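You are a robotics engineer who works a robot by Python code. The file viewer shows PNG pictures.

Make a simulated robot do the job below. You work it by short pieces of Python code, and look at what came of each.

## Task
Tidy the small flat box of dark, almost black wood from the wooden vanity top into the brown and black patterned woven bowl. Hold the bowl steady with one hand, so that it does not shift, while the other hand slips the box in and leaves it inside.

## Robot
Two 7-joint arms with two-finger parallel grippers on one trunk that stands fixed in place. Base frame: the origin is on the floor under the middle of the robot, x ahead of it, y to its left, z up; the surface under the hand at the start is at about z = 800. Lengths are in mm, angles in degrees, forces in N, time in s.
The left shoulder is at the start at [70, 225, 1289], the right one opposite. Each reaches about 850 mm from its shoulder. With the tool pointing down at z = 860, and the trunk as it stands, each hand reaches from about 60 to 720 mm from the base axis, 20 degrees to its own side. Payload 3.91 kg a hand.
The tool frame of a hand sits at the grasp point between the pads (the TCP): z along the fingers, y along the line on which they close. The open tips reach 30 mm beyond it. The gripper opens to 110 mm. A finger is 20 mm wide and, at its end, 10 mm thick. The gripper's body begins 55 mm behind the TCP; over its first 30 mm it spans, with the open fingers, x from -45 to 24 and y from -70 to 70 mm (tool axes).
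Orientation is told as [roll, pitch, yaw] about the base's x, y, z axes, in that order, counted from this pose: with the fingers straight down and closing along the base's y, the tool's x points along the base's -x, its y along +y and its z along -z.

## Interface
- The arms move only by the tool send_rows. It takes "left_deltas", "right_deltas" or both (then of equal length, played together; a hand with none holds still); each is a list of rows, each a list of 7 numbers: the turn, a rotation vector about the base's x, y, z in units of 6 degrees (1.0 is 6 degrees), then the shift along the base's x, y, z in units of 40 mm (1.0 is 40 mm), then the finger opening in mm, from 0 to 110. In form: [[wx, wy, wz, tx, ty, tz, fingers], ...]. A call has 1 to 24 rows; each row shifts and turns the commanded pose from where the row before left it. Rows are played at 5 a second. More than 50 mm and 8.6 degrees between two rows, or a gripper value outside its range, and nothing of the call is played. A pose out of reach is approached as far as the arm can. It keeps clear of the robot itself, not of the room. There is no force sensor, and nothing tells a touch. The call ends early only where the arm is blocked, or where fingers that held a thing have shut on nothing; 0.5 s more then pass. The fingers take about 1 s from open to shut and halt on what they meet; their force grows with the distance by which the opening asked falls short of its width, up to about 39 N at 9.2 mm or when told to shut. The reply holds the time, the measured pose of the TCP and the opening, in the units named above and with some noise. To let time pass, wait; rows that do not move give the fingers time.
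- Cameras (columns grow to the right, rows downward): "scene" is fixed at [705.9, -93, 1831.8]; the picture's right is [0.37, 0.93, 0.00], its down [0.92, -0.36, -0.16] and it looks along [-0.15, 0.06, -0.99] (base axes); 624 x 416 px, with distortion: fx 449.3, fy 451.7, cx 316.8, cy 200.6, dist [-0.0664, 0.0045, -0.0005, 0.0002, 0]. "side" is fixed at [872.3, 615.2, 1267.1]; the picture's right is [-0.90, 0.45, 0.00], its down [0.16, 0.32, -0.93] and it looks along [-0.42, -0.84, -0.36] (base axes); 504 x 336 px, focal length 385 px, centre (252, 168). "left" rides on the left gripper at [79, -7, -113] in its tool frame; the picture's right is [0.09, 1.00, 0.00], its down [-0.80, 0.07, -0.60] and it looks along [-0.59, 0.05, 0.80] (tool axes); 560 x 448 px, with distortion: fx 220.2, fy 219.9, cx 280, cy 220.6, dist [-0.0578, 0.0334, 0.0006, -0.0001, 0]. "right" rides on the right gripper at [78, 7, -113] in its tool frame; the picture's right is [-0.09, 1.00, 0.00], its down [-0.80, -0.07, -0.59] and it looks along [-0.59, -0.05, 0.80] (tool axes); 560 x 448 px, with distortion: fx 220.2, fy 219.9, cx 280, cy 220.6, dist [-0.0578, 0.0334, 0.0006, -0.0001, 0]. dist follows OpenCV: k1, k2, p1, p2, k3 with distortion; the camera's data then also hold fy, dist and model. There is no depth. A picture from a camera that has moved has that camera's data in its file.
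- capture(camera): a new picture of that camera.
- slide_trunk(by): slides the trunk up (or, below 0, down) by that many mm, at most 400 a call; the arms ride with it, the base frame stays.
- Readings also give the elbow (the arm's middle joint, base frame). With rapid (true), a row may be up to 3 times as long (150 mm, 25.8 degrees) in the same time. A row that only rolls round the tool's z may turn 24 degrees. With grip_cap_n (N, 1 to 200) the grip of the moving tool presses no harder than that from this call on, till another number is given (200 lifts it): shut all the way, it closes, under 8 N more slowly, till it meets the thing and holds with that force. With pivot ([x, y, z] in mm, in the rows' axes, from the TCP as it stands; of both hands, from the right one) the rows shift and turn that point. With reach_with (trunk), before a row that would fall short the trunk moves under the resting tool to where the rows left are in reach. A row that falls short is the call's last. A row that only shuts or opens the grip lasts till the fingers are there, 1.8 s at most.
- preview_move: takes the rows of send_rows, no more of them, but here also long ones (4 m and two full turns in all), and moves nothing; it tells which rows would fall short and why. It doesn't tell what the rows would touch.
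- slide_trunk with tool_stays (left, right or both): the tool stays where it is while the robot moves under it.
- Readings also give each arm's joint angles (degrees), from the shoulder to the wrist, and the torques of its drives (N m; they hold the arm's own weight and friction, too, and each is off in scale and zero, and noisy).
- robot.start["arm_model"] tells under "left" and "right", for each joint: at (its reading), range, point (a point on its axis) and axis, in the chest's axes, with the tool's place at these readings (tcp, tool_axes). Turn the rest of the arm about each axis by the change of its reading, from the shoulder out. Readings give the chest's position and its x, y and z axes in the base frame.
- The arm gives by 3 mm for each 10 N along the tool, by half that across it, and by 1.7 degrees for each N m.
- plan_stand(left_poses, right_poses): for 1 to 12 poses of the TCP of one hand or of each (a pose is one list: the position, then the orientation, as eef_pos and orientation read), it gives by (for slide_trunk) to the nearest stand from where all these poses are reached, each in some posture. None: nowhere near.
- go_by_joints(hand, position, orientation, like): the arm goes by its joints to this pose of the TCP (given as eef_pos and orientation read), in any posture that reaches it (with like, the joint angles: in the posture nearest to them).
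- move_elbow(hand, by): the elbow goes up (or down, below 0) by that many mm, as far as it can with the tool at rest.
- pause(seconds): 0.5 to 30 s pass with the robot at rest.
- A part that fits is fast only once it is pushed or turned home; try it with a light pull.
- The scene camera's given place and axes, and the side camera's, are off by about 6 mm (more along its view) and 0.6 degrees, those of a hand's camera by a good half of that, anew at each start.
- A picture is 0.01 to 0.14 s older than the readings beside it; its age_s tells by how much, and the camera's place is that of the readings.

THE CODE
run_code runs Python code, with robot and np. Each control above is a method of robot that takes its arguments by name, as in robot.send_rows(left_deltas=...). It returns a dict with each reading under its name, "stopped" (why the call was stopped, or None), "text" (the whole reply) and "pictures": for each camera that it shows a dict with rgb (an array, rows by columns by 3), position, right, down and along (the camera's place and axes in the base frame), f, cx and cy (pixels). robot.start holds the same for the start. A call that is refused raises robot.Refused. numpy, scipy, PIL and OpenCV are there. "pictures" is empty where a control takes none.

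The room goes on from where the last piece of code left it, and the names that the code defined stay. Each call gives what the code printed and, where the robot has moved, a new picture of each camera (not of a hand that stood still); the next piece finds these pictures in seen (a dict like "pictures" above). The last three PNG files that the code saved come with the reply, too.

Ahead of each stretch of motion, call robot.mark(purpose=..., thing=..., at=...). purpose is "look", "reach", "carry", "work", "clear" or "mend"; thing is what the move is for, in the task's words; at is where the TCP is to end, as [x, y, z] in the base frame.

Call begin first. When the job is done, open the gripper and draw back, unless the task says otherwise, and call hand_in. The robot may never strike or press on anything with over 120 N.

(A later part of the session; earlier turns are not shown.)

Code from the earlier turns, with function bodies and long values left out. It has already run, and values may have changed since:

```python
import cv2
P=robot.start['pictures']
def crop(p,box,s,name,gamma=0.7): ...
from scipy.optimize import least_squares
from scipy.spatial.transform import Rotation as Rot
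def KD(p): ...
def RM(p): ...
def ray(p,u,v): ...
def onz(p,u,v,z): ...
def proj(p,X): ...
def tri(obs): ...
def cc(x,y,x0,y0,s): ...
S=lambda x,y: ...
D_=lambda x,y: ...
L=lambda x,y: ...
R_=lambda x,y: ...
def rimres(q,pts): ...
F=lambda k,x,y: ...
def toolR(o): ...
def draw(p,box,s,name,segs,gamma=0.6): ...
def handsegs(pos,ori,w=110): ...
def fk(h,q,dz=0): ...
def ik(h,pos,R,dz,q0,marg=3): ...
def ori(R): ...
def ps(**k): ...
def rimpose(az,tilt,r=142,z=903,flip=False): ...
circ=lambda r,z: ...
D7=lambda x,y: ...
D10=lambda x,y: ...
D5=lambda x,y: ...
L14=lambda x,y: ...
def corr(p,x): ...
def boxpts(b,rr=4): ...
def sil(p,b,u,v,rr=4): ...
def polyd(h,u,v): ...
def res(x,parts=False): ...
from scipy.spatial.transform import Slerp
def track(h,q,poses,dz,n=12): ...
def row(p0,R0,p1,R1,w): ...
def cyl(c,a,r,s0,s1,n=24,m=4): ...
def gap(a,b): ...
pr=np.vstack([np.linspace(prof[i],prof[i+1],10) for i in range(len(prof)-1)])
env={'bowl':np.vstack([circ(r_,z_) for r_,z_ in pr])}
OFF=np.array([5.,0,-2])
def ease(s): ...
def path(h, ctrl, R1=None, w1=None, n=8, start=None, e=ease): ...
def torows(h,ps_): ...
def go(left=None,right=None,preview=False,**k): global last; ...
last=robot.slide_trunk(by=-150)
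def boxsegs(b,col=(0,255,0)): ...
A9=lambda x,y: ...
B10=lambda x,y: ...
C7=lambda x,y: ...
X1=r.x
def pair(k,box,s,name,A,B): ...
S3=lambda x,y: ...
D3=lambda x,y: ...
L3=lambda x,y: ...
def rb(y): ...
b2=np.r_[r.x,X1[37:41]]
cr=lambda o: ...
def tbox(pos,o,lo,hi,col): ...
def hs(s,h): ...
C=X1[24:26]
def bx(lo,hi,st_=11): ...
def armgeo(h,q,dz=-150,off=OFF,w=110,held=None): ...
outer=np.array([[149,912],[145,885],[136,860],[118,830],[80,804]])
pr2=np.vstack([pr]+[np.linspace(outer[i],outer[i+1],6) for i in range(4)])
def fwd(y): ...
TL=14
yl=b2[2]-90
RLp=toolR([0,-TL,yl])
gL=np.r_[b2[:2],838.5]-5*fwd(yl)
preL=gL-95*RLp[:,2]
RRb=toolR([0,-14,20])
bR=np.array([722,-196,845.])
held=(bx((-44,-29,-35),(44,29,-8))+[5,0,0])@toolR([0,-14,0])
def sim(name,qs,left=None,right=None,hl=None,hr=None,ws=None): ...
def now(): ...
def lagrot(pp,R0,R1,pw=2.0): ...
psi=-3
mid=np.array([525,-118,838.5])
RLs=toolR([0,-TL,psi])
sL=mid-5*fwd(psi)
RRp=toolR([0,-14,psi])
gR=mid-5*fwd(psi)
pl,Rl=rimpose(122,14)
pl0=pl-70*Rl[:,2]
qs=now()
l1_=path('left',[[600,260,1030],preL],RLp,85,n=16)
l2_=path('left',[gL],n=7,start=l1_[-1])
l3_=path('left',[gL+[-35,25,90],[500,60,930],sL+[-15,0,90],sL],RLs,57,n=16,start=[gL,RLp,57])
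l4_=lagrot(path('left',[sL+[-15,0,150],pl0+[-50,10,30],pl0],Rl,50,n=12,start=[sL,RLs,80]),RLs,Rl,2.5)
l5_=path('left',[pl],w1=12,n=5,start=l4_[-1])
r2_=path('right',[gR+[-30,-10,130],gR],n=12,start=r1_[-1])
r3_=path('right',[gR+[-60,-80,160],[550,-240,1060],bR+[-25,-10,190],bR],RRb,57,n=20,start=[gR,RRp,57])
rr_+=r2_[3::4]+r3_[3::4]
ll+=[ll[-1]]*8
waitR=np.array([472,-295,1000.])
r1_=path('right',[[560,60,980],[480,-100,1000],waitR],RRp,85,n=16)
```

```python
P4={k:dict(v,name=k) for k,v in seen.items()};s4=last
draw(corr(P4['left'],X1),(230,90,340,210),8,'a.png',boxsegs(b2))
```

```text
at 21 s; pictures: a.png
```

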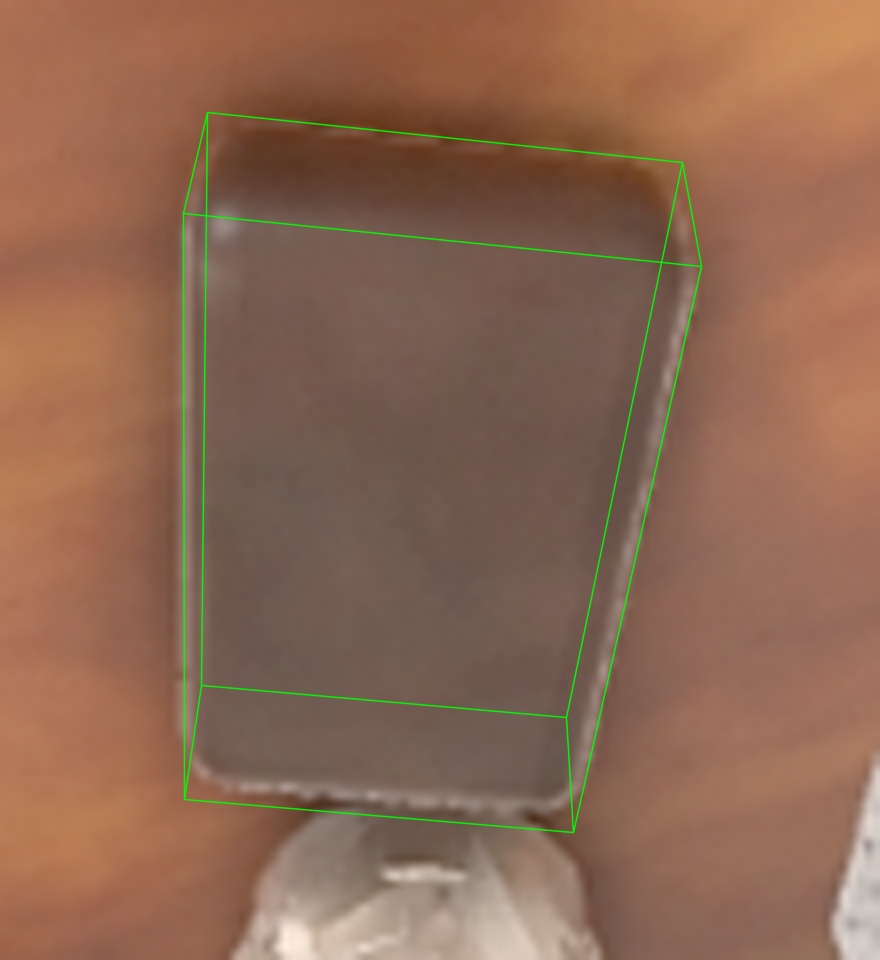

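```python
gL=gL-1.5*fwd(yl)
robot.mark(purpose='mend',thing='small flat box of dark wood',at=gL.tolist())
go(path('left',[gL],n=8));
```

```text
None
time_s: 23.3
left_eef_pos: [681.9, 164.8, 838.8]
left_orientation: [-0.2, -13.9, -40.5]
left_width: 83.7
left_joint angles: [99.2, 17.2, -124.5, 53.0, -53.3, 25.6, 94.2]
left_joint torques: [21.85, 0.23, 5.04, -2.41, 0.3, -0.07, -0.12]
left_elbow: [358.6, 300.0, 1176.2]
right_eef_pos: [473.7, -294.9, 999.3]
right_orientation: [-0.1, -13.8, -2.7]
right_width: 84.9
right_joint angles: [138.2, 60.7, -124.7, 115.4, -80.0, 12.1, 143.5]
right_joint torques: [13.53, -4.31, 8.44, -1.58, 0.23, -0.44, -0.28]
right_elbow: [185.1, -478.5, 1253.3]
left joints allow a turn about the tool's z of: [280.0, -100.0]
trunk travel left (down, up): [-634.0, 306.0]
chest position: [4.4, -0.9, 1139.5]
chest axes: [[1.0, 0.0, -0.0047], [0.0, 1.0, 0.0008], [0.0047, -0.0008, 1.0]]
at 23 s; pictures: scene, left, side
```

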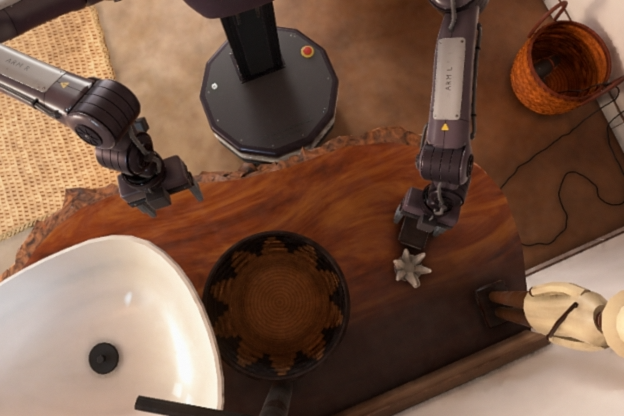

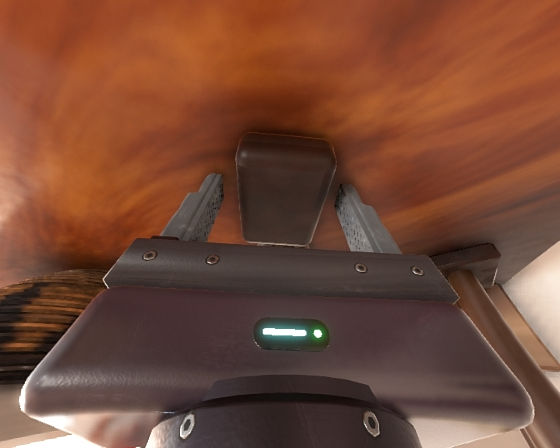

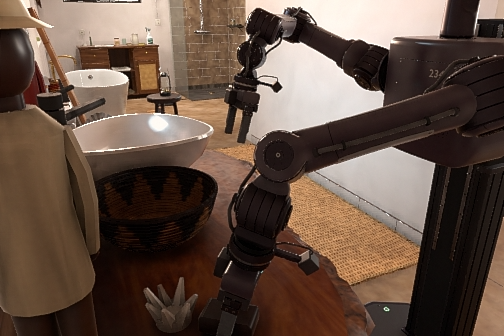

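```python
go([[gL,RLp,0.]],grip_cap_n=20);
```

```text
None
time_s: 25.1
left_eef_pos: [682.4, 164.8, 838.8]
left_orientation: [0.0, -14.1, -40.6]
left_width: 59.3
left_joint angles: [99.2, 17.2, -124.4, 52.9, -53.3, 25.5, 94.0]
left_joint torques: [22.08, 0.08, 5.33, -2.51, 0.33, -0.02, -0.07]
left_elbow: [358.6, 300.0, 1176.2]
right_eef_pos: [473.7, -294.9, 999.2]
right_orientation: [-0.1, -13.8, -2.7]
right_width: 84.9
right_joint angles: [138.2, 60.7, -124.7, 115.4, -80.0, 12.1, 143.4]
right_joint torques: [13.9, -4.79, 7.96, -1.7, 0.21, -0.44, -0.34]
right_elbow: [185.1, -478.5, 1253.3]
left joints allow a turn about the tool's z of: [280.0, -100.0]
trunk travel left (down, up): [-634.0, 306.0]
chest position: [4.4, -1.0, 1139.5]
chest axes: [[1.0, 0.0, -0.0047], [0.0, 1.0, 0.0008], [0.0047, -0.0008, 1.0]]
at 25 s; pictures: scene, left, side
```

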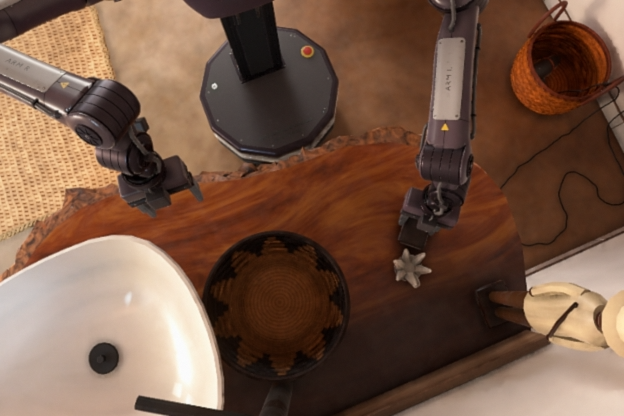

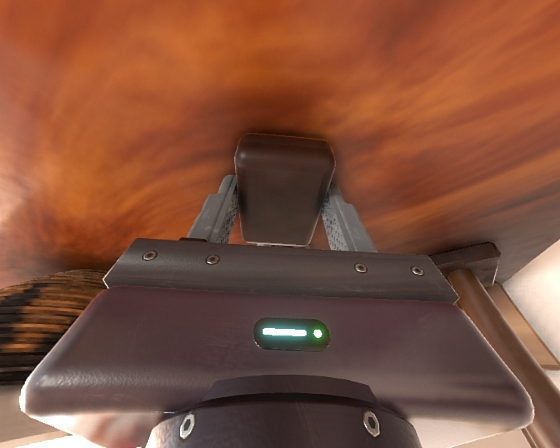

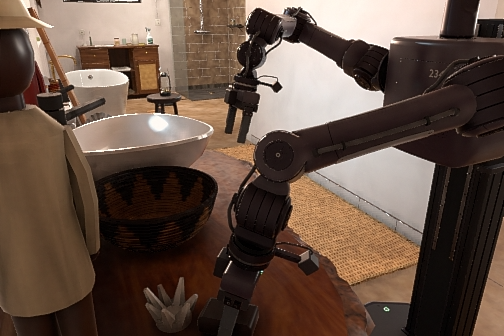

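```python
P5={k:dict(v,name=k) for k,v in seen.items()}
psi=-4;mid=np.array([518,-130,838.5]);RLs=toolR([0,-TL,psi]);sL=mid-6*fwd(psi)
l3_=path('left',[gL+[-35,25,90],[500,60,930],sL+[-15,0,90],sL],RLs,0,n=16)
qs=now();sim('3',qs,[[p[0],p[1],59] for p in l3_],hl=held)
pv=go(l3_,preview=True);print(pv)
if 'every row' in pv:
    robot.mark(purpose='mend',thing='small flat box of dark wood',at=sL.tolist())
    go(l3_)
```

```text
3 err 0.0 {'arms': (60, 'body', 'fing', 13), 'L': (17, 'box', 'orn', 0), 'R': (999,)} [  98.  -13. -110.   67.  -70.    2.  167.] [ 138.   61. -125.  115.  -80.   12.  143.]
every row is in reach
None
time_s: 28.9
left_eef_pos: [510.2, -128.7, 839.4]
left_orientation: [0.1, -14.0, -4.0]
left_width: 59.3
left_joint angles: [98.3, -12.9, -110.0, 67.2, -69.6, 2.0, 167.6]
left_joint torques: [17.58, 2.11, 5.89, -1.88, -0.11, -0.14, -0.19]
left_elbow: [353.7, 139.7, 1173.4]
right_eef_pos: [473.6, -295.1, 999.2]
right_orientation: [-0.1, -13.8, -2.7]
right_width: 84.9
right_joint angles: [138.1, 60.4, -124.6, 115.4, -79.9, 12.1, 143.6]
right_joint torques: [13.62, -4.42, 7.99, -1.97, 0.24, -0.4, -0.31]
right_elbow: [185.5, -476.9, 1249.8]
left joints allow a turn about the tool's z of: [100.0, -10.0]
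trunk travel left (down, up): [-634.0, 306.0]
chest position: [4.8, -2.9, 1138.6]
chest axes: [[1.0, 0.0, -0.0041], [0.0, 1.0, 0.0022], [0.0041, -0.0022, 1.0]]
at 29 s; pictures: scene, left, side
```

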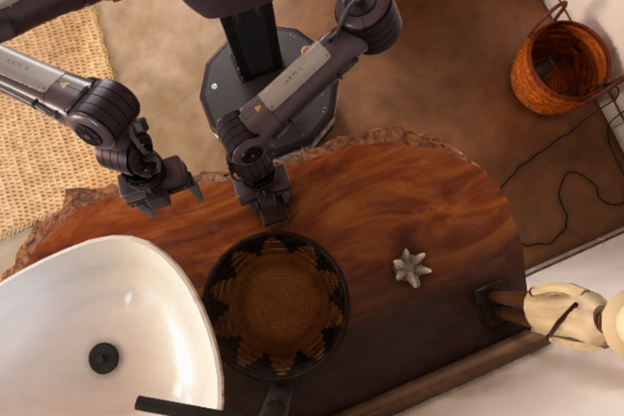

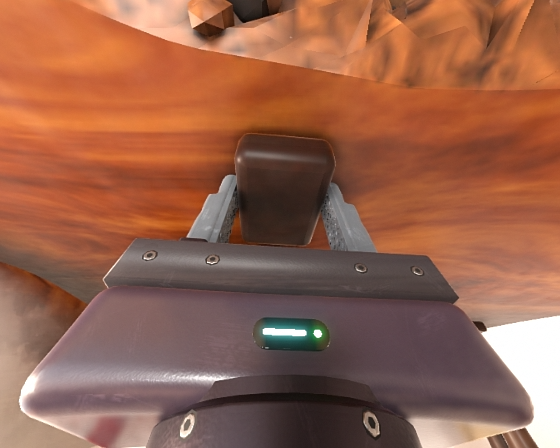

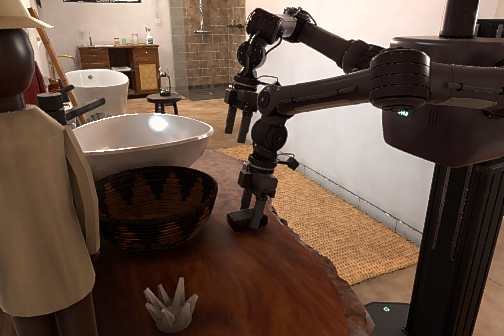

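```python
pl,Rl=rimpose(122,14);pl0=pl-65*Rl[:,2]
l4_=lagrot(path('left',[sL+[-15,0,150],pl0+[-50,10,35],pl0],Rl,50,n=14,start=[sL,RLs,80]),RLs,Rl,2.5)
qs=now();sim('4',qs,l4_)
pv=go(l4_+[[pl,Rl,50]],preview=True);print(pv)
if 'every row' in pv:
    robot.mark(purpose='mend',thing='small flat box of dark wood',at=sL.tolist())
    o=go([[sL,RLs,80.]])
    if o['left_width']>72:
        robot.mark(purpose='reach',thing='brown and black patterned woven bowl',at=pl.tolist())
        go(l4_)
```

```text
4 err 0.0 {'arms': (54, 'body', 'fing', 2), 'L': (32, 'fing', 'bowl', 13), 'R': (999,)} [ 103.  -13. -108.   28.  -77.   28.  167.] [ 138.   60. -125.  115.  -80.   12.  144.]
every row is in reach
None
time_s: 29.7
left_eef_pos: [510.3, -128.7, 839.6]
left_orientation: [0.2, -13.9, -4.0]
left_width: 80.2
left_joint angles: [98.3, -13.0, -110.0, 67.1, -69.7, 2.1, 167.5]
left_joint torques: [17.24, 0.72, 6.13, -1.64, 0.01, -0.12, -0.12]
left_elbow: [358.9, 139.9, 1172.9]
right_eef_pos: [473.6, -295.1, 999.2]
right_orientation: [-0.1, -13.8, -2.7]
right_width: 84.9
right_joint angles: [138.1, 60.4, -124.6, 115.3, -79.9, 12.1, 143.6]
right_joint torques: [13.38, -4.5, 7.91, -1.75, 0.2, -0.47, -0.27]
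right_elbow: [185.5, -476.9, 1249.8]
left joints allow a turn about the tool's z of: [100.0, -10.0]
trunk travel left (down, up): [-634.0, 306.0]
chest position: [4.8, -2.9, 1138.6]
chest axes: [[1.0, 0.0, -0.0041], [0.0, 1.0, 0.0022], [0.0041, -0.0022, 1.0]]
None
time_s: 33.6
left_eef_pos: [642.8, -54.9, 967.4]
left_orientation: [-13.9, 0.1, 31.9]
left_width: 50.4
left_joint angles: [103.5, -11.0, -105.3, 31.0, -77.7, 25.7, 167.5]
left_joint torques: [20.25, 1.34, 3.07, -2.07, 0.24, 0.15, -0.15]
left_elbow: [357.1, 150.7, 1205.5]
right_eef_pos: [473.7, -294.7, 999.3]
right_orientation: [-0.1, -13.8, -2.7]
right_width: 84.9
right_joint angles: [138.1, 60.5, -124.6, 115.4, -79.9, 12.1, 143.6]
right_joint torques: [14.01, -3.88, 7.67, -2.11, 0.27, -0.45, -0.29]
right_elbow: [185.5, -476.9, 1249.8]
left joints allow a turn about the tool's z of: [360.0, -10.0]
trunk travel left (down, up): [-634.0, 306.0]
chest position: [5.0, -1.5, 1138.7]
chest axes: [[1.0, 0.0, -0.0045], [0.0, 1.0, 0.0015], [0.0045, -0.0015, 1.0]]
at 34 s; pictures: scene, left, side
```

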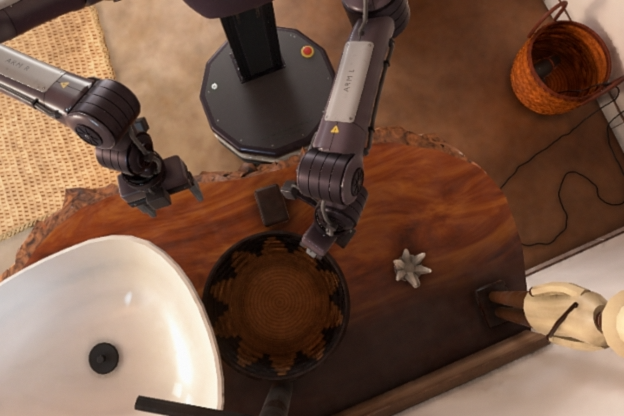

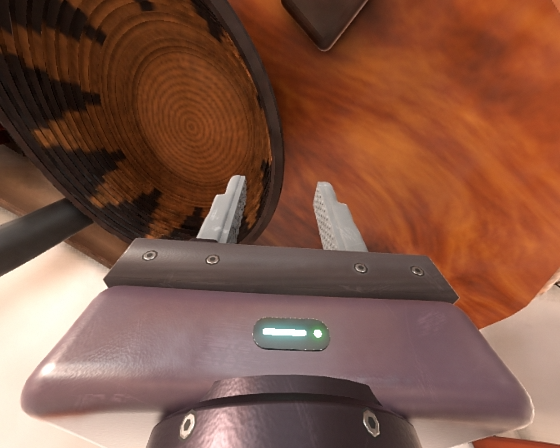

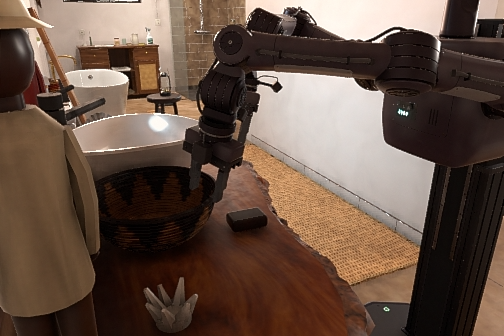

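```python
P6={k:dict(v,name=k) for k,v in seen.items()};s6=last
def arc(r,z,a0=60,a1=185):
    a=np.radians(np.linspace(a0,a1,80));return np.c_[C[0]+r*np.cos(a),C[1]+r*np.sin(a),np.full_like(a,z)]
pos=np.array(s6['left_eef_pos']);R=toolR(s6['left_orientation'])
fs=handsegs(pos,s6['left_orientation'],50)[2:4]
draw(corr(P6['left'],X1),(150,40,360,260),5,'a.png',[(arc(143-5.5,910),(0,255,0)),(arc(143+5.5,910),(0,255,0)),(np.array([[*C,809.6]]),(255,0,0)),((pos+R@[0,0,58])[None],(0,255,255))]+fs,0.5)
draw(corr(P6['left'],X1),(150,40,360,260),5,'b.png',[],0.5)
```

```text
at 34 s; pictures: a.png, b.png
```

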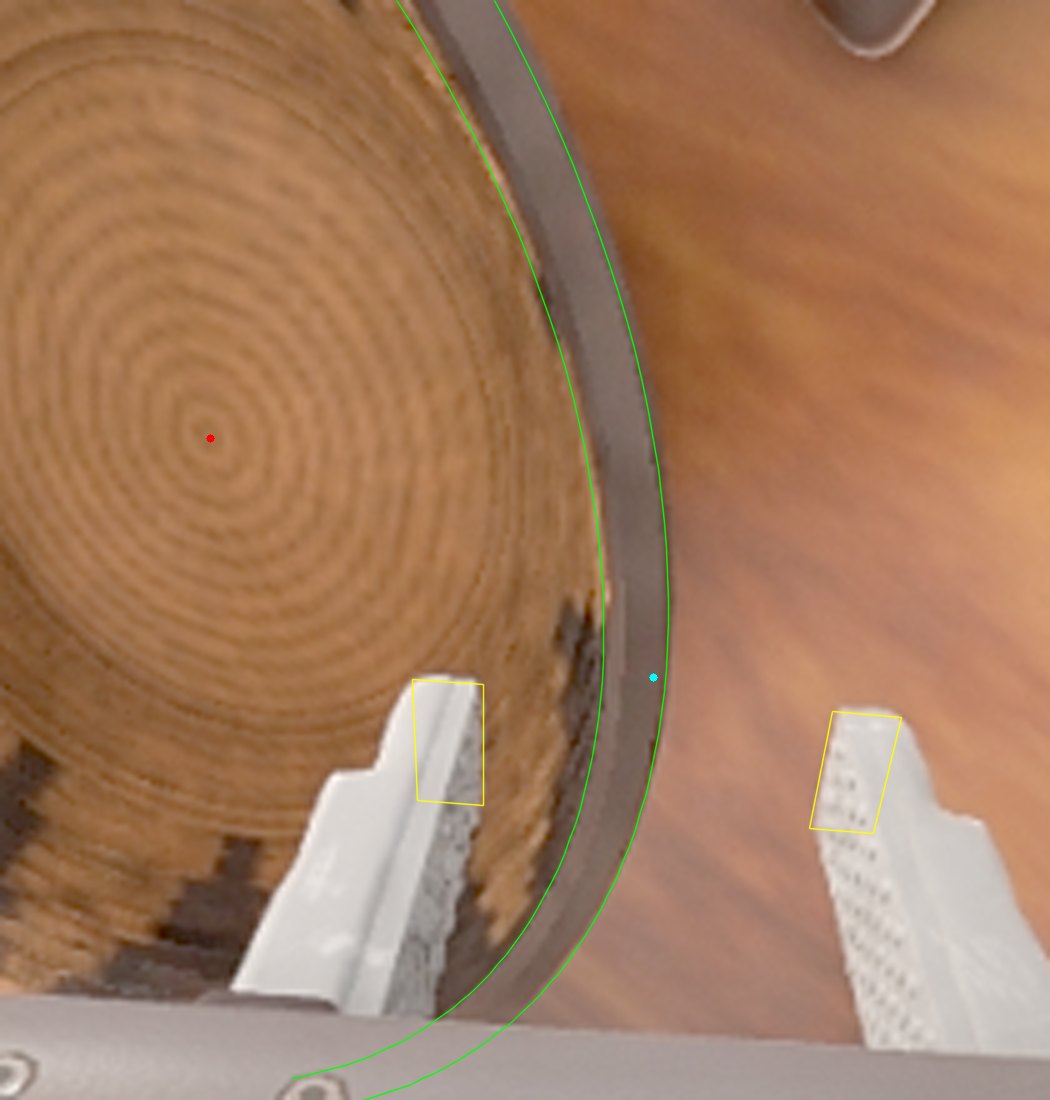

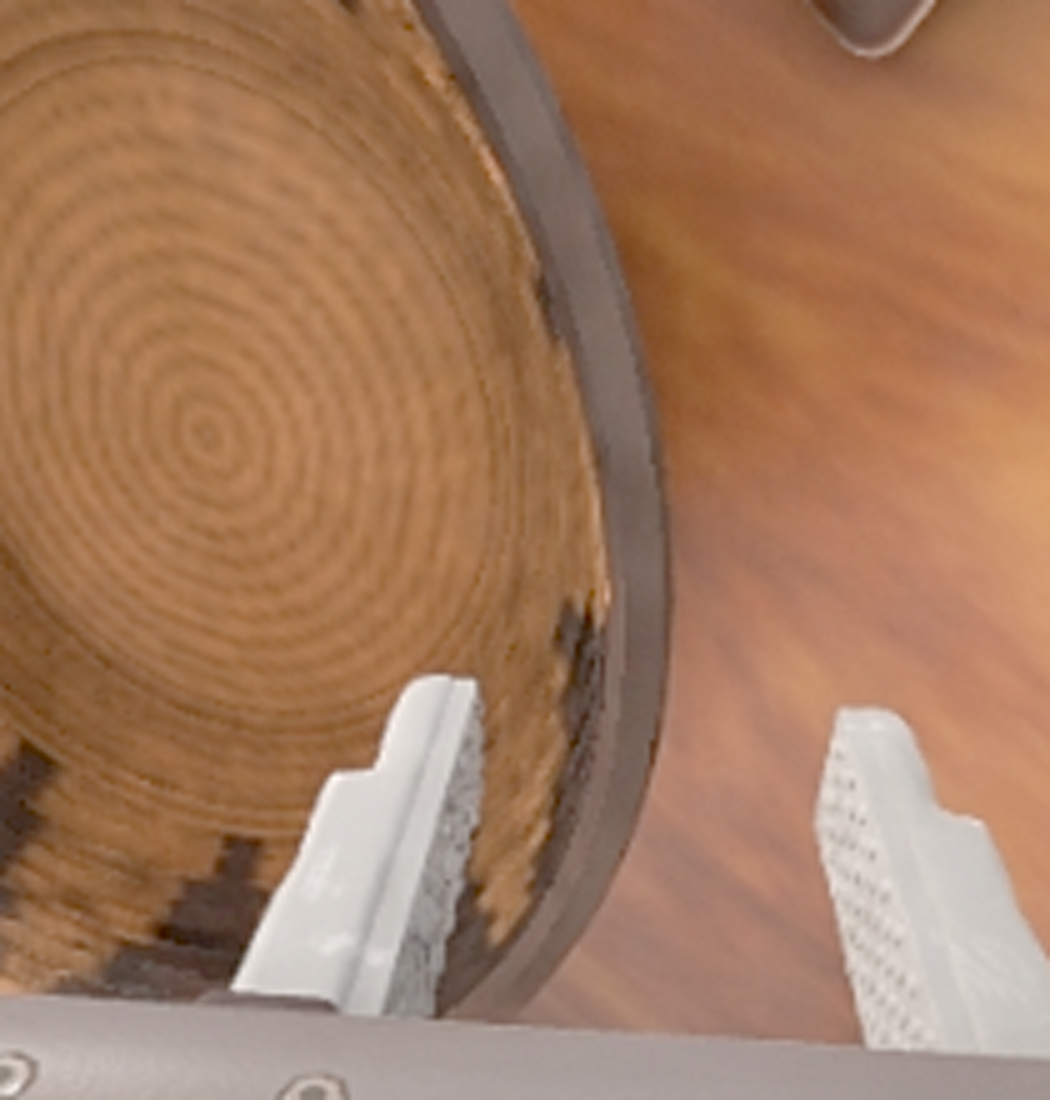

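```python
pl,Rl=rimpose(122,12.5,141.5,908)
l5_=path('left',[pl],Rl,34,n=6)
pv=go(l5_,preview=True);print(pv)
if 'every row' in pv:
    robot.mark(purpose='reach',thing='brown and black patterned woven bowl',at=pl.tolist())
    go(l5_)
    p=dict(robot.capture(camera='left')['pictures']['left'],name='left')
    pos=np.array(last['left_eef_pos']);R=toolR(last['left_orientation']);print('r',np.linalg.norm(pos[:2]-C))
    draw(corr(p,X1),(190,90,370,270),6,'a.png',[(arc(138.2,910),(0,255,0)),(arc(149,910),(0,255,0)),(pos[None],(0,255,255))],0.5)
```

```text
every row is in reach
None
time_s: 35.4
left_eef_pos: [652.1, -70.4, 908.4]
left_orientation: [-12.3, 0.0, 32.1]
left_width: 35.2
left_joint angles: [97.5, -21.4, -125.1, 18.1, -68.8, 40.8, 171.4]
left_joint torques: [20.76, 2.11, 1.82, -3.22, 0.12, 0.0, -0.2]
left_elbow: [342.4, 102.1, 1162.8]
right_eef_pos: [473.6, -295.1, 999.3]
right_orientation: [-0.1, -13.8, -2.7]
right_width: 84.9
right_joint angles: [138.1, 60.4, -124.6, 115.4, -80.0, 12.1, 143.7]
right_joint torques: [13.36, -4.5, 7.78, -2.13, 0.34, -0.45, -0.19]
right_elbow: [185.5, -476.9, 1249.8]
left joints allow a turn about the tool's z of: [360.0, 0.0]
trunk travel left (down, up): [-634.0, 306.0]
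chest position: [5.7, -3.2, 1139.3]
chest axes: [[1.0, 0.0, -0.0045], [0.0, 1.0, 0.0021], [0.0045, -0.0021, 1.0]]
r 142.5156019753208
at 35 s; pictures: scene, left, side, a.png
```

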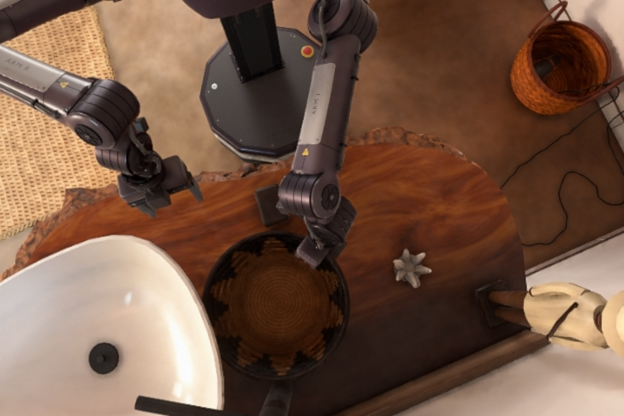

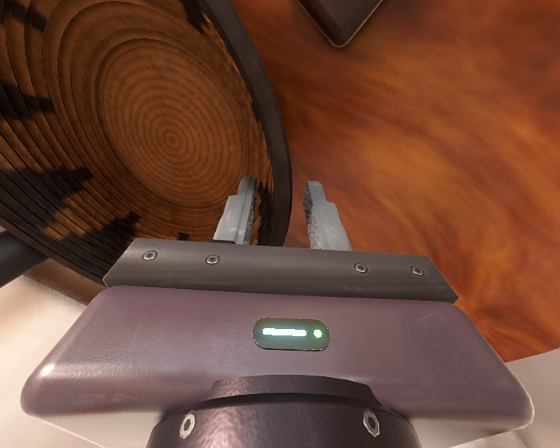

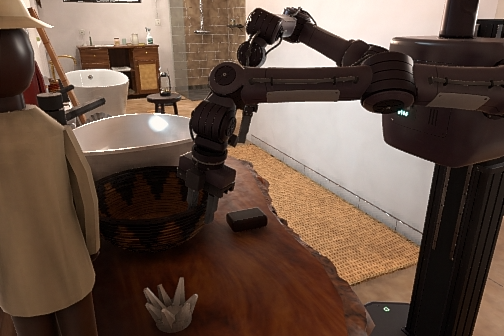

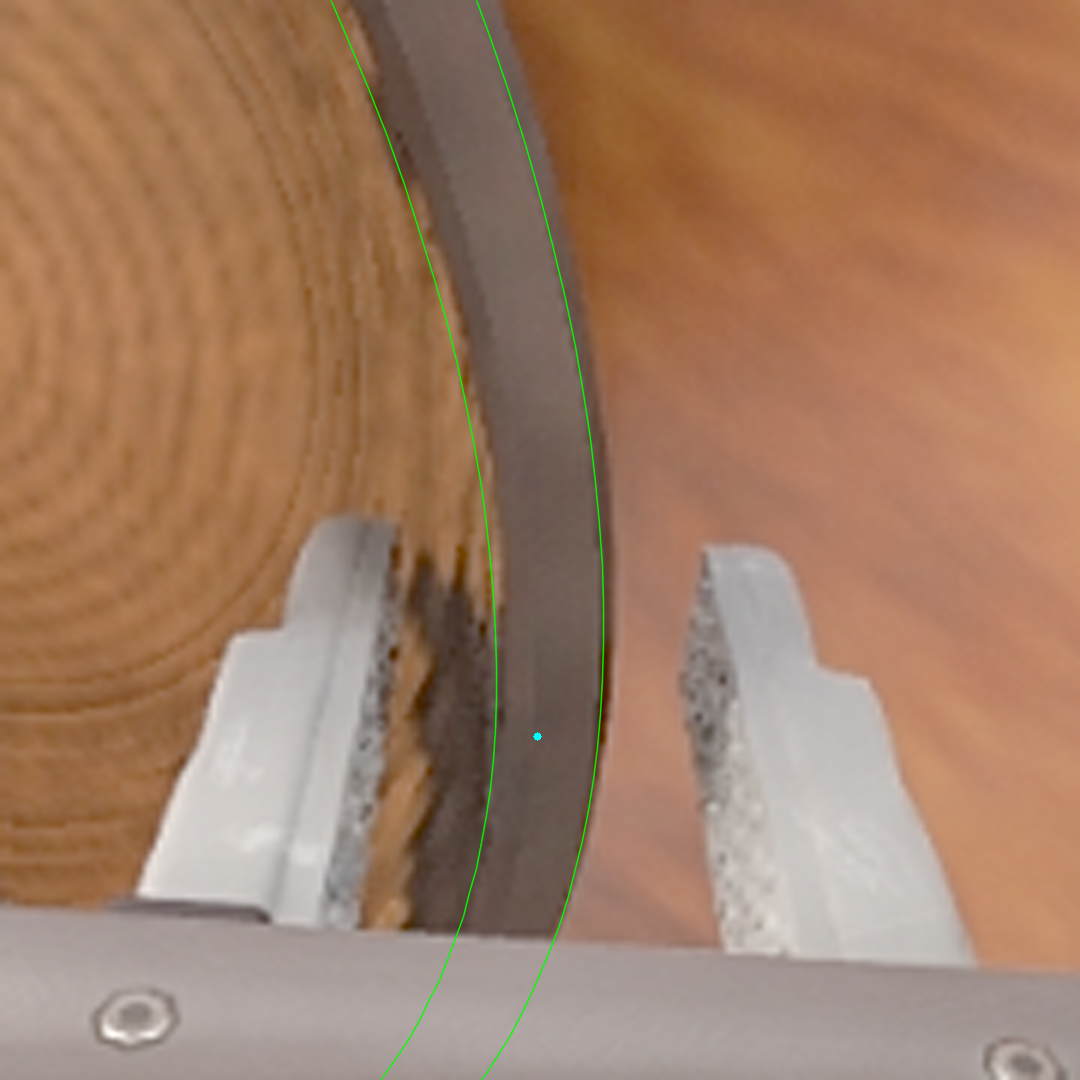

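```python
P7={k:dict(v,name=k) for k,v in seen.items()}
robot.mark(purpose='work',thing='brown and black patterned woven bowl',at=pl.tolist())
go([[pl,Rl,0.]],grip_cap_n=14)
b3=np.r_[np.array([510.3,-128.7])+5.5*fwd(-4)[:2],86,X1[37:41]]
draw(corr(P6['scene'],X1),(235,170,315,240),10,'a.png',boxsegs(b3))
draw(corr(P6['side'],X1),(210,190,285,245),10,'b.png',boxsegs(b3))
```

```text
None
time_s: 37.8
left_eef_pos: [655.9, -70.0, 909.5]
left_orientation: [-13.1, 0.2, 32.6]
left_width: 9.9
left_joint angles: [97.1, -21.1, -122.6, 17.6, -69.4, 38.8, 170.5]
left_joint torques: [18.32, 0.15, 1.62, -2.4, 0.11, 0.08, -0.43]
left_elbow: [343.3, 100.2, 1161.2]
right_eef_pos: [473.3, -294.7, 999.5]
right_orientation: [-0.1, -13.8, -2.7]
right_width: 84.9
right_joint angles: [138.1, 60.5, -124.6, 115.4, -80.0, 12.1, 143.6]
right_joint torques: [13.64, -3.8, 7.71, -1.95, 0.24, -0.51, -0.3]
right_elbow: [185.5, -476.9, 1249.8]
left joints allow a turn about the tool's z of: [360.0, 0.0]
trunk travel left (down, up): [-634.0, 306.0]
chest position: [5.3, -2.7, 1139.4]
chest axes: [[1.0, 0.0002, -0.0041], [-0.0002, 1.0, 0.0016], [0.0041, -0.0016, 1.0]]
at 38 s; pictures: scene, left, side, a.png, b.png
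```

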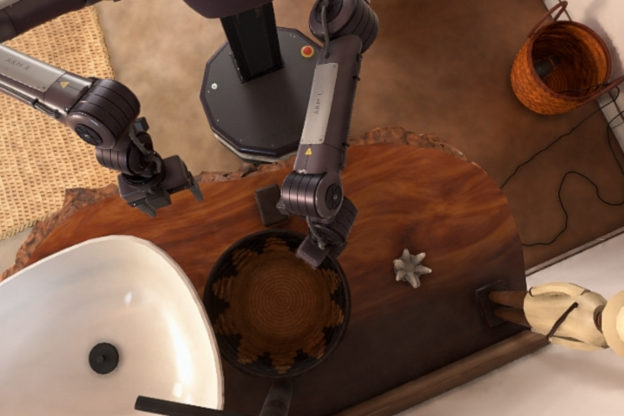

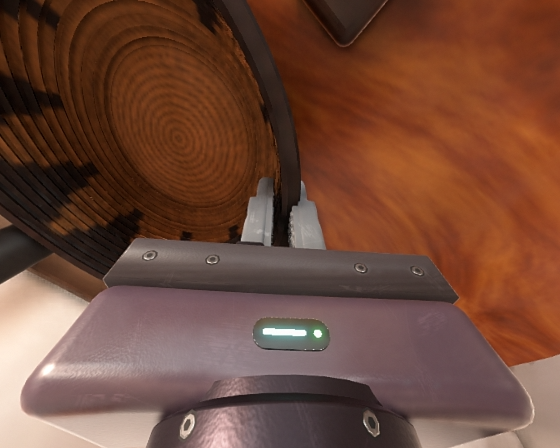

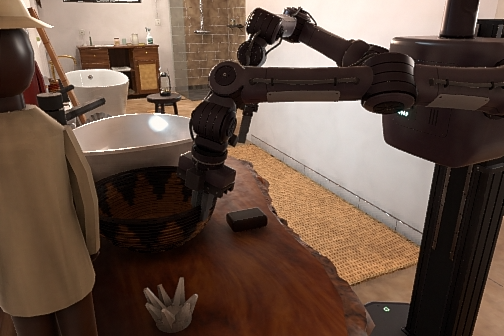

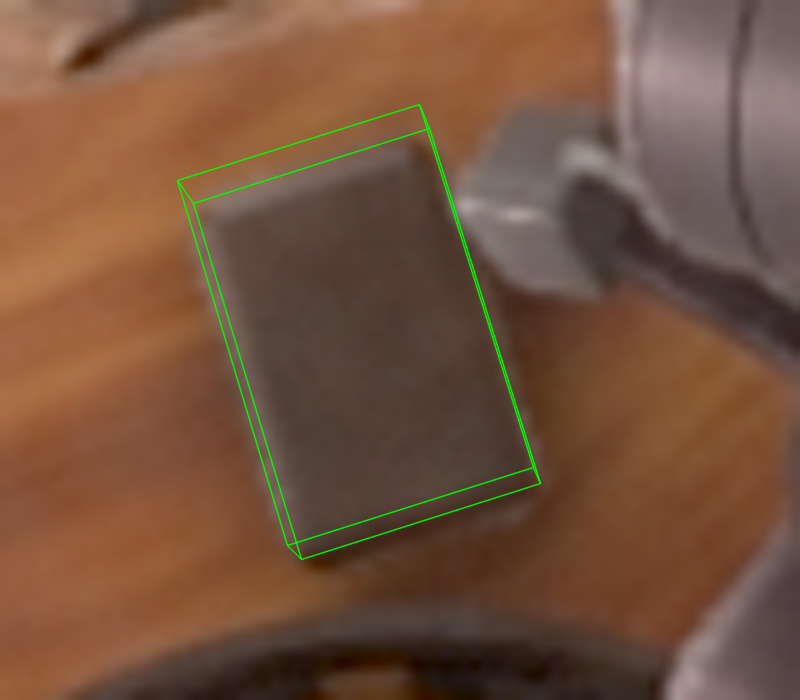

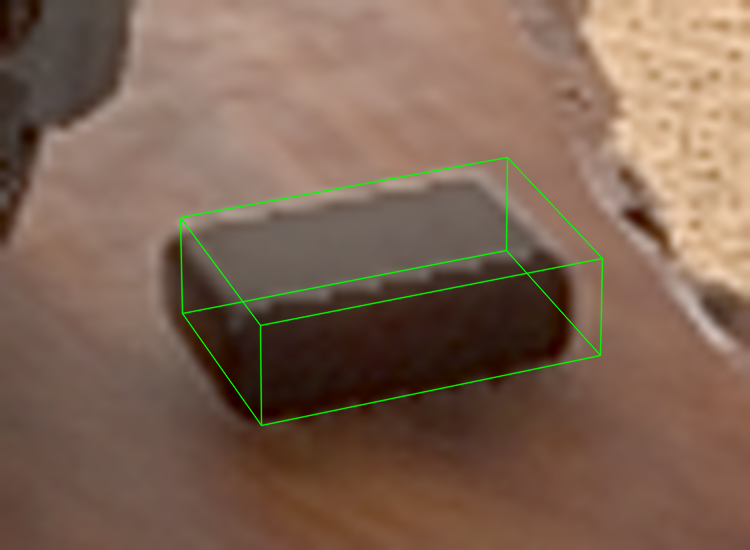

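```python
P8={k:dict(v,name=k) for k,v in seen.items()};s8=last
def flow(A,B,mask):
    a=cv2.cvtColor(A['rgb'],cv2.COLOR_RGB2GRAY);b=cv2.cvtColor(B['rgb'],cv2.COLOR_RGB2GRAY)
    g=lambda im:np.clip(im.astype(float)*90/im[mask>0].mean(),0,255).astype(np.uint8)
    return g(a),g(b)
cx,cy,zf,rr,zr,rt_,zt,rv,zv,ph=X1[24:34]
def ring(r,z,a): a=np.radians(a);return np.c_[cx+r*np.cos(a),cy+r*np.sin(a),np.full_like(a,z)]
BP=np.vstack([ring(rt_-2,zt-8,ph+np.arange(10)*36.),ring(rv+3,zv+6,ph+18+np.arange(10)*36.)])
def bowlpose(B,A=P,verbose=True):
    obs=[]
    for k in('scene','side'):
        pa=corr(A[k],X1);uv=proj(pa,BP).astype(np.float32)
        m=np.zeros(A[k]['rgb'].shape[:2],np.uint8)
        if k=='scene': m[310:350,240:290]=1
        else: m[180:205,115:165]=1
        a,b=flow(A[k],B[k],m)
        u2,ok,er=cv2.calcOpticalFlowPyrLK(a,b,uv[:,None],None,winSize=(13,13),maxLevel=1)
        for i in range(len(BP)):
            if k=='side' and not (BP[i,1]<cy-40 and uv[i,0]>105): continue
            if ok[i] and er[i]<12: obs.append((pa,BP[i],u2[i,0]))
    c0=np.array([cx,cy,804.])
    f=lambda y:np.concatenate([proj(p,c0+y[:3]+Rot.from_rotvec(np.radians(y[3:])).apply(X-c0))[0]-u for p,X,u in obs])
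    r=least_squares(f,np.zeros(6),loss='soft_l1',f_scale=.3)
    print(len(obs),'shift',np.round(r.x[:3],1),'turn',np.round(r.x[3:],1),'median residual',np.round(np.median(abs(r.fun)),2));return r.x
bowlpose(P7);yb=bowlpose(P8)
pair('scene',(190,215,365,395),4,'a.png',P7,P8);pair('side',(85,150,235,265),5,'b.png',P7,P8)
```

```text
16 shift [ 0.  -0.3 -0.6] turn [-0.2  0.  -0. ] median residual 0.08
13 shift [-2.5  4.1 -0.3] turn [ 1.5  0.2 -0.7] median residual 0.13
at 38 s; pictures: a.png, b.png
```

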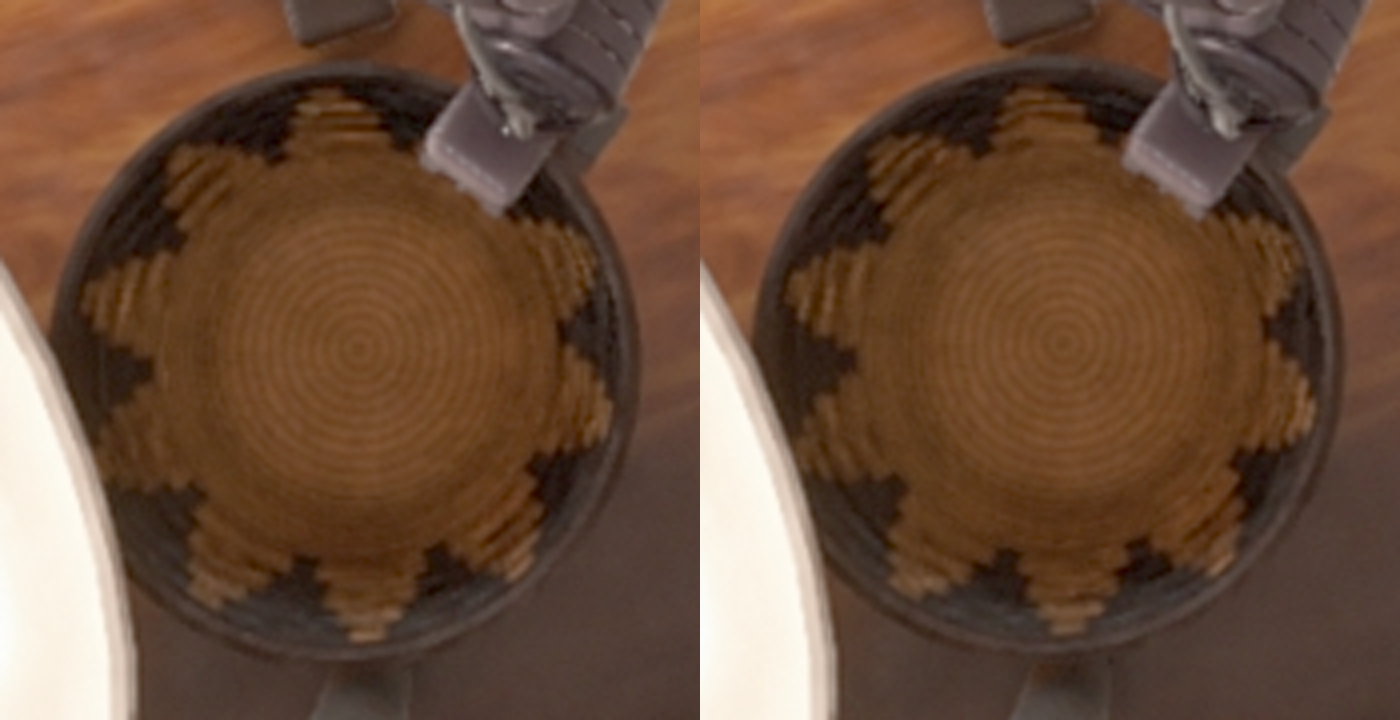

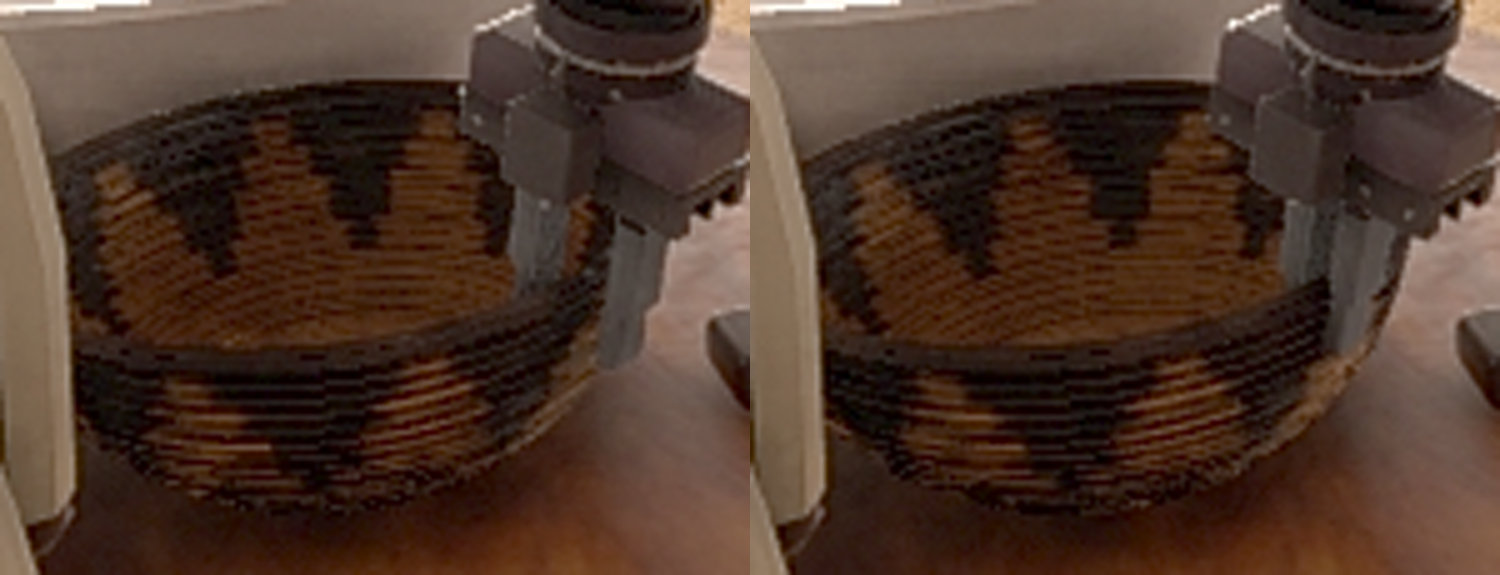

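```python
b3[:2]=[520.3,-128.8]
RRp=toolR([0,-14,-4]);gR=np.r_[b3[:2],838.5]-5*fwd(-4)
held=(bx((-45,-30,-36),(45,30,-8))+[5,0,0])@toolR([0,-14,0])
qs=now()
r2_=path('right',[[478,-170,950],gR-110*RRp[:,2],gR-85*RRp[:,2],gR-60*RRp[:,2],gR],RRp,88,n=14);sim('6',qs,None,r2_)
print(np.round([p[0] for p in r2_]))
Cn=C+yb[:2];RRb=toolR([0,-14,18]);bR=np.r_[Cn+[-2,-7],845.5]-5*fwd(18);hov=bR-35*RRb[:,2]
r3_=path('right',[gR+[-35,-40,100],[440,-235,1030],[600,-235,1020],hov+[-20,-15,190],hov],RRb,59,n=22,start=[gR,RRp,59]);sim('7',qs,None,r3_,hr=held)
print(np.round([p[0] for p in r3_]))
r4_=path('right',[bR],n=5,start=r3_[-1]);sim('8',qs,None,r4_);print(gap(armgeo('right',qs['right'],w=80),env))
print(go(None,r2_[1::2]+r3_[1::2]+r4_[-1:],preview=True))
```

```text
6 err 0.0 {'arms': (32, 'cam', 'body', 9), 'L': (999,), 'R': (42, 'body', 'bowl', 12)} [  97.  -21. -123.   18.  -69.   39.  170.] [ 110.   28. -124.  103.  -59.   -2.  167.]
[[ 472. -291.  999.]
 [ 473. -281.  995.]
 [ 474. -265.  988.]
 [ 475. -245.  981.]
 [ 477. -222.  972.]
 [ 480. -196.  962.]
 [ 483. -170.  951.]
 [ 489. -146.  936.]
 [ 496. -131.  914.]
 [ 502. -128.  890.]
 [ 508. -128.  869.]
 [ 512. -128.  853.]
 [ 514. -128.  842.]
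 [ 515. -128.  838.]]
7 err 0.0 {'arms': (35, 'body', 'body', 18), 'L': (999,), 'R': (34, 'box', 'bowl', 21)} [  97.  -21. -123.   18.  -69.   39.  170.] [ 104.   13. -133.   46.  -53.   31.  116.]
[[ 514. -129.  841.]
 [ 512. -132.  848.]
 [ 508. -137.  859.]
 [ 503. -144.  874.]
 [ 498. -153.  893.]
 [ 493. -164.  913.]
 [ 491. -177.  937.]
 [ 495. -191.  962.]
 [ 509. -204.  985.]
 [ 533. -214. 1002.]
 [ 563. -219. 1013.]
 [ 595. -220. 1016.]
 [ 626. -218. 1013.]
 [ 654. -215. 1002.]
 [ 676. -210.  984.]
 [ 691. -206.  962.]
 [ 700. -203.  940.]
 [ 706. -201.  920.]
 [ 709. -199.  903.]
 [ 711. -198.  890.]
 [ 712. -197.  882.]
 [ 712. -197.  879.]]
8 err 0.0 {'arms': (35, 'body', 'body', 0), 'L': (999,), 'R': (5, 'fing', 'bowl', 4)} [  97.  -21. -123.   18.  -69.   39.  170.] [  98.   10. -134.   40.  -50.   32.  116.]
[(5, 'fing', 'bowl'), (8, 'cam', 'bowl'), (57, 'body', 'bowl')]
every row is in reach
at 38 s; pictures: scene, side
```

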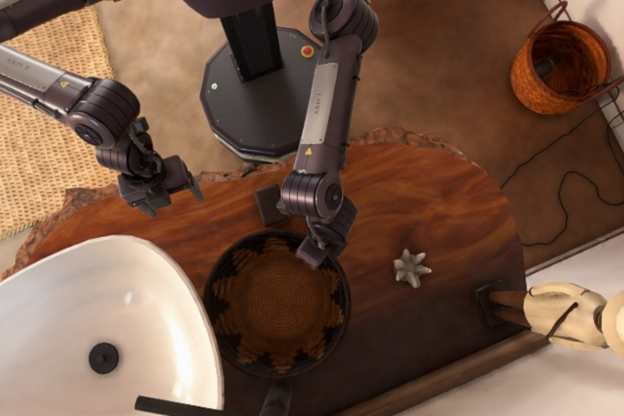

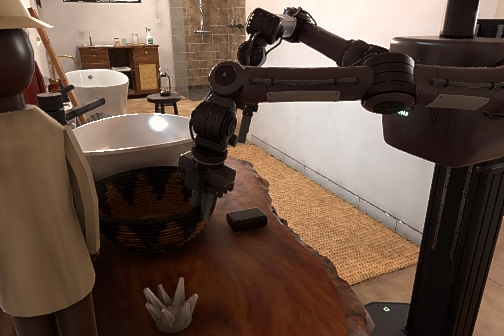

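```python
RRp=toolR([0,-12,-4]);gR=np.r_[b3[:2],838.5]-4*fwd(-4)
held=(bx((-45,-30,-36),(45,30,-8))+[4,0,0])@toolR([0,-12,0])
qs=now()
r2_=path('right',[[478,-170,950],gR-110*RRp[:,2],gR-85*RRp[:,2],gR-60*RRp[:,2],gR],RRp,88,n=14);sim('6',qs,None,r2_)
RRb=toolR([0,-12,16]);bR=np.r_[Cn+[0,-5],845.5]-4*fwd(16);hov=bR-35*RRb[:,2]
r3_=path('right',[gR+[-35,-40,100],[440,-235,1030],[600,-235,1020],hov+[-20,-15,190],hov],RRb,59,n=22,start=[gR,RRp,59]);sim('7',qs,None,r3_,hr=held)
r4_=path('right',[bR],n=5,start=r3_[-1]);sim('8',qs,None,r4_);print(gap(armgeo('right',qs['right'],w=80),env))
pv=go(None,r2_[1::2]+r3_[1::2]+r4_[-1:],preview=True);print(pv)
if 'every row' in pv:
    robot.mark(purpose='reach',thing='small flat box of dark wood',at=gR.tolist())
    go(None,r2_)
```

```text
6 err 0.0 {'arms': (28, 'cam', 'body', 9), 'L': (999,), 'R': (39, 'body', 'bowl', 12)} [  97.  -21. -123.   18.  -69.   39.  170.] [ 110.   28. -124.  102.  -60.    1.  166.]
7 err 0.0 {'arms': (32, 'body', 'body', 19), 'L': (999,), 'R': (35, 'box', 'bowl', 21)} [  97.  -21. -123.   18.  -69.   39.  170.] [ 102.    8. -136.   39.  -55.   36.  117.]
8 err 0.0 {'arms': (32, 'body', 'body', 0), 'L': (999,), 'R': (5, 'fing', 'bowl', 4)} [  97.  -21. -123.   18.  -69.   39.  170.] [  97.    5. -138.   33.  -52.   38.  117.]
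[(5, 'fing', 'bowl'), (14, 'cam', 'bowl'), (62, 'body', 'bowl')]
every row is in reach
None
time_s: 41.1
left_eef_pos: [656.3, -70.5, 909.4]
left_orientation: [-13.3, 0.1, 32.4]
left_width: 9.8
left_joint angles: [97.4, -20.4, -122.1, 19.2, -68.7, 38.0, 171.4]
left_joint torques: [18.54, 0.19, 1.61, -2.57, 0.08, 0.04, -0.47]
left_elbow: [346.1, 102.3, 1163.1]
right_eef_pos: [515.5, -127.8, 838.5]
right_orientation: [-0.2, -12.3, -4.0]
right_width: 87.9
right_joint angles: [103.9, 30.5, -115.8, 100.8, -66.1, -3.8, 163.3]
right_joint torques: [19.32, -0.68, 7.87, -0.64, 0.1, -0.52, -0.22]
right_elbow: [332.7, -359.4, 1195.8]
right joints allow a turn about the tool's z of: [10.0, -350.0]
trunk travel left (down, up): [-634.0, 306.0]
chest position: [5.2, -2.5, 1141.4]
chest axes: [[1.0, 0.0, -0.0047], [0.0, 1.0, 0.0008], [0.0047, -0.0008, 1.0]]
at 41 s; pictures: scene, right, side
```

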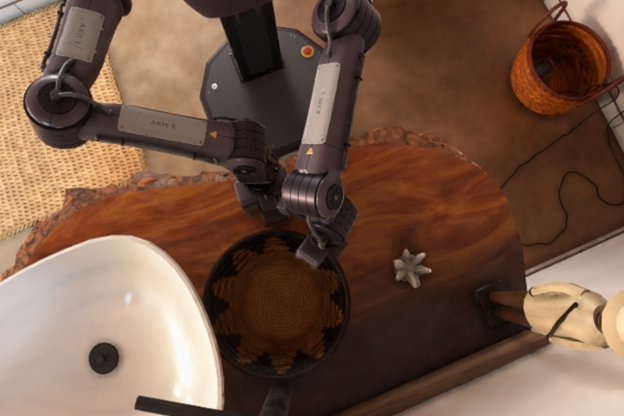

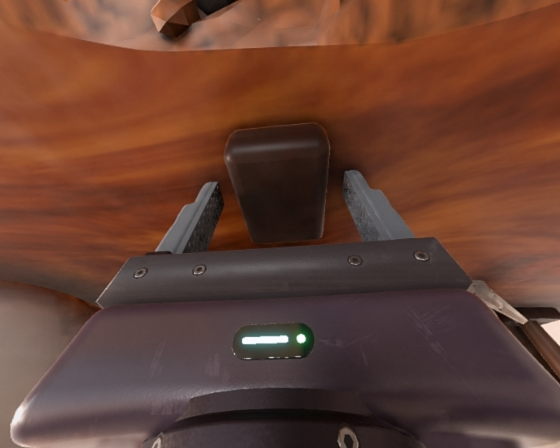

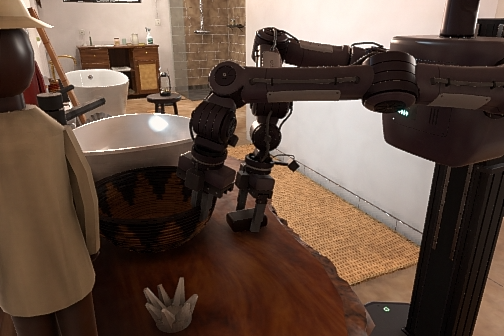

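```python
bR[2]=845.5
r3_=path('right',[gR+[-35,-40,100],[440,-235,1030],[600,-235,1020],bR+[-27,-15,235],bR],RRb,0,n=24,start=[gR,RRp,0])
qs=now();sim('7',qs,None,[[p[0],p[1],59] for p in r3_[:-4]],hr=held)
pv=go(None,r3_,preview=True);print(pv)
o=go(None,[[gR,RRp,0.]],grip_cap_n=20)
if 55<o['right_width']<63 and 'every row' in pv:
    Pg=robot.capture(camera='right')['pictures']['right']
    robot.mark(purpose='carry',thing='small flat box of dark wood',at=bR.tolist())
    go(None,r3_)
```

```text
7 err 0.0 {'arms': (31, 'body', 'body', 19), 'L': (999,), 'R': (37, 'box', 'bowl', 4)} [  97.  -20. -122.   19.  -69.   38.  171.] [  99.    8. -128.   33.  -62.   32.  110.]
every row is in reach
None
time_s: 43.0
left_eef_pos: [656.2, -70.4, 909.1]
left_orientation: [-13.3, 0.1, 32.4]
left_width: 9.8
left_joint angles: [97.3, -20.4, -122.1, 19.1, -68.6, 38.0, 171.4]
left_joint torques: [18.58, 0.4, 1.65, -2.4, -0.04, 0.03, -0.42]
left_elbow: [343.5, 107.6, 1163.3]
right_eef_pos: [515.0, -128.7, 838.5]
right_orientation: [0.1, -11.9, -4.0]
right_width: 59.5
right_joint angles: [103.9, 30.6, -115.6, 100.6, -66.1, -3.2, 163.0]
right_joint torques: [18.63, -0.47, 7.16, -0.33, 0.01, -0.49, -0.33]
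right_elbow: [332.8, -362.1, 1197.2]
right joints allow a turn about the tool's z of: [10.0, -350.0]
trunk travel left (down, up): [-634.0, 306.0]
chest position: [5.1, -2.4, 1141.3]
chest axes: [[1.0, 0.0, -0.0046], [0.0, 1.0, 0.0007], [0.0046, -0.0007, 1.0]]
None
time_s: 48.1
left_eef_pos: [653.8, -69.7, 908.2]
left_orientation: [-13.3, 0.2, 32.4]
left_width: 9.9
left_joint angles: [97.5, -20.4, -121.9, 19.2, -68.9, 38.0, 171.2]
left_joint torques: [19.17, -0.02, 2.11, -2.6, 0.1, 0.05, -0.37]
left_elbow: [343.5, 107.6, 1163.3]
right_eef_pos: [723.9, -190.2, 847.0]
right_orientation: [0.1, -11.9, 16.1]
right_width: 59.5
right_joint angles: [94.8, 5.0, -131.8, 28.6, -57.4, 34.7, 110.6]
right_joint torques: [26.17, 0.06, 4.14, -2.78, 0.33, -0.27, -0.25]
right_elbow: [370.5, -235.1, 1147.9]
right joints allow a turn about the tool's z of: [70.0, -300.0]
trunk travel left (down, up): [-634.0, 306.0]
chest position: [7.3, -0.9, 1138.1]
chest axes: [[1.0, 0.0, -0.0056], [0.0, 1.0, 0.0005], [0.0056, -0.0005, 1.0]]
at 48 s; pictures: scene, right, side
```

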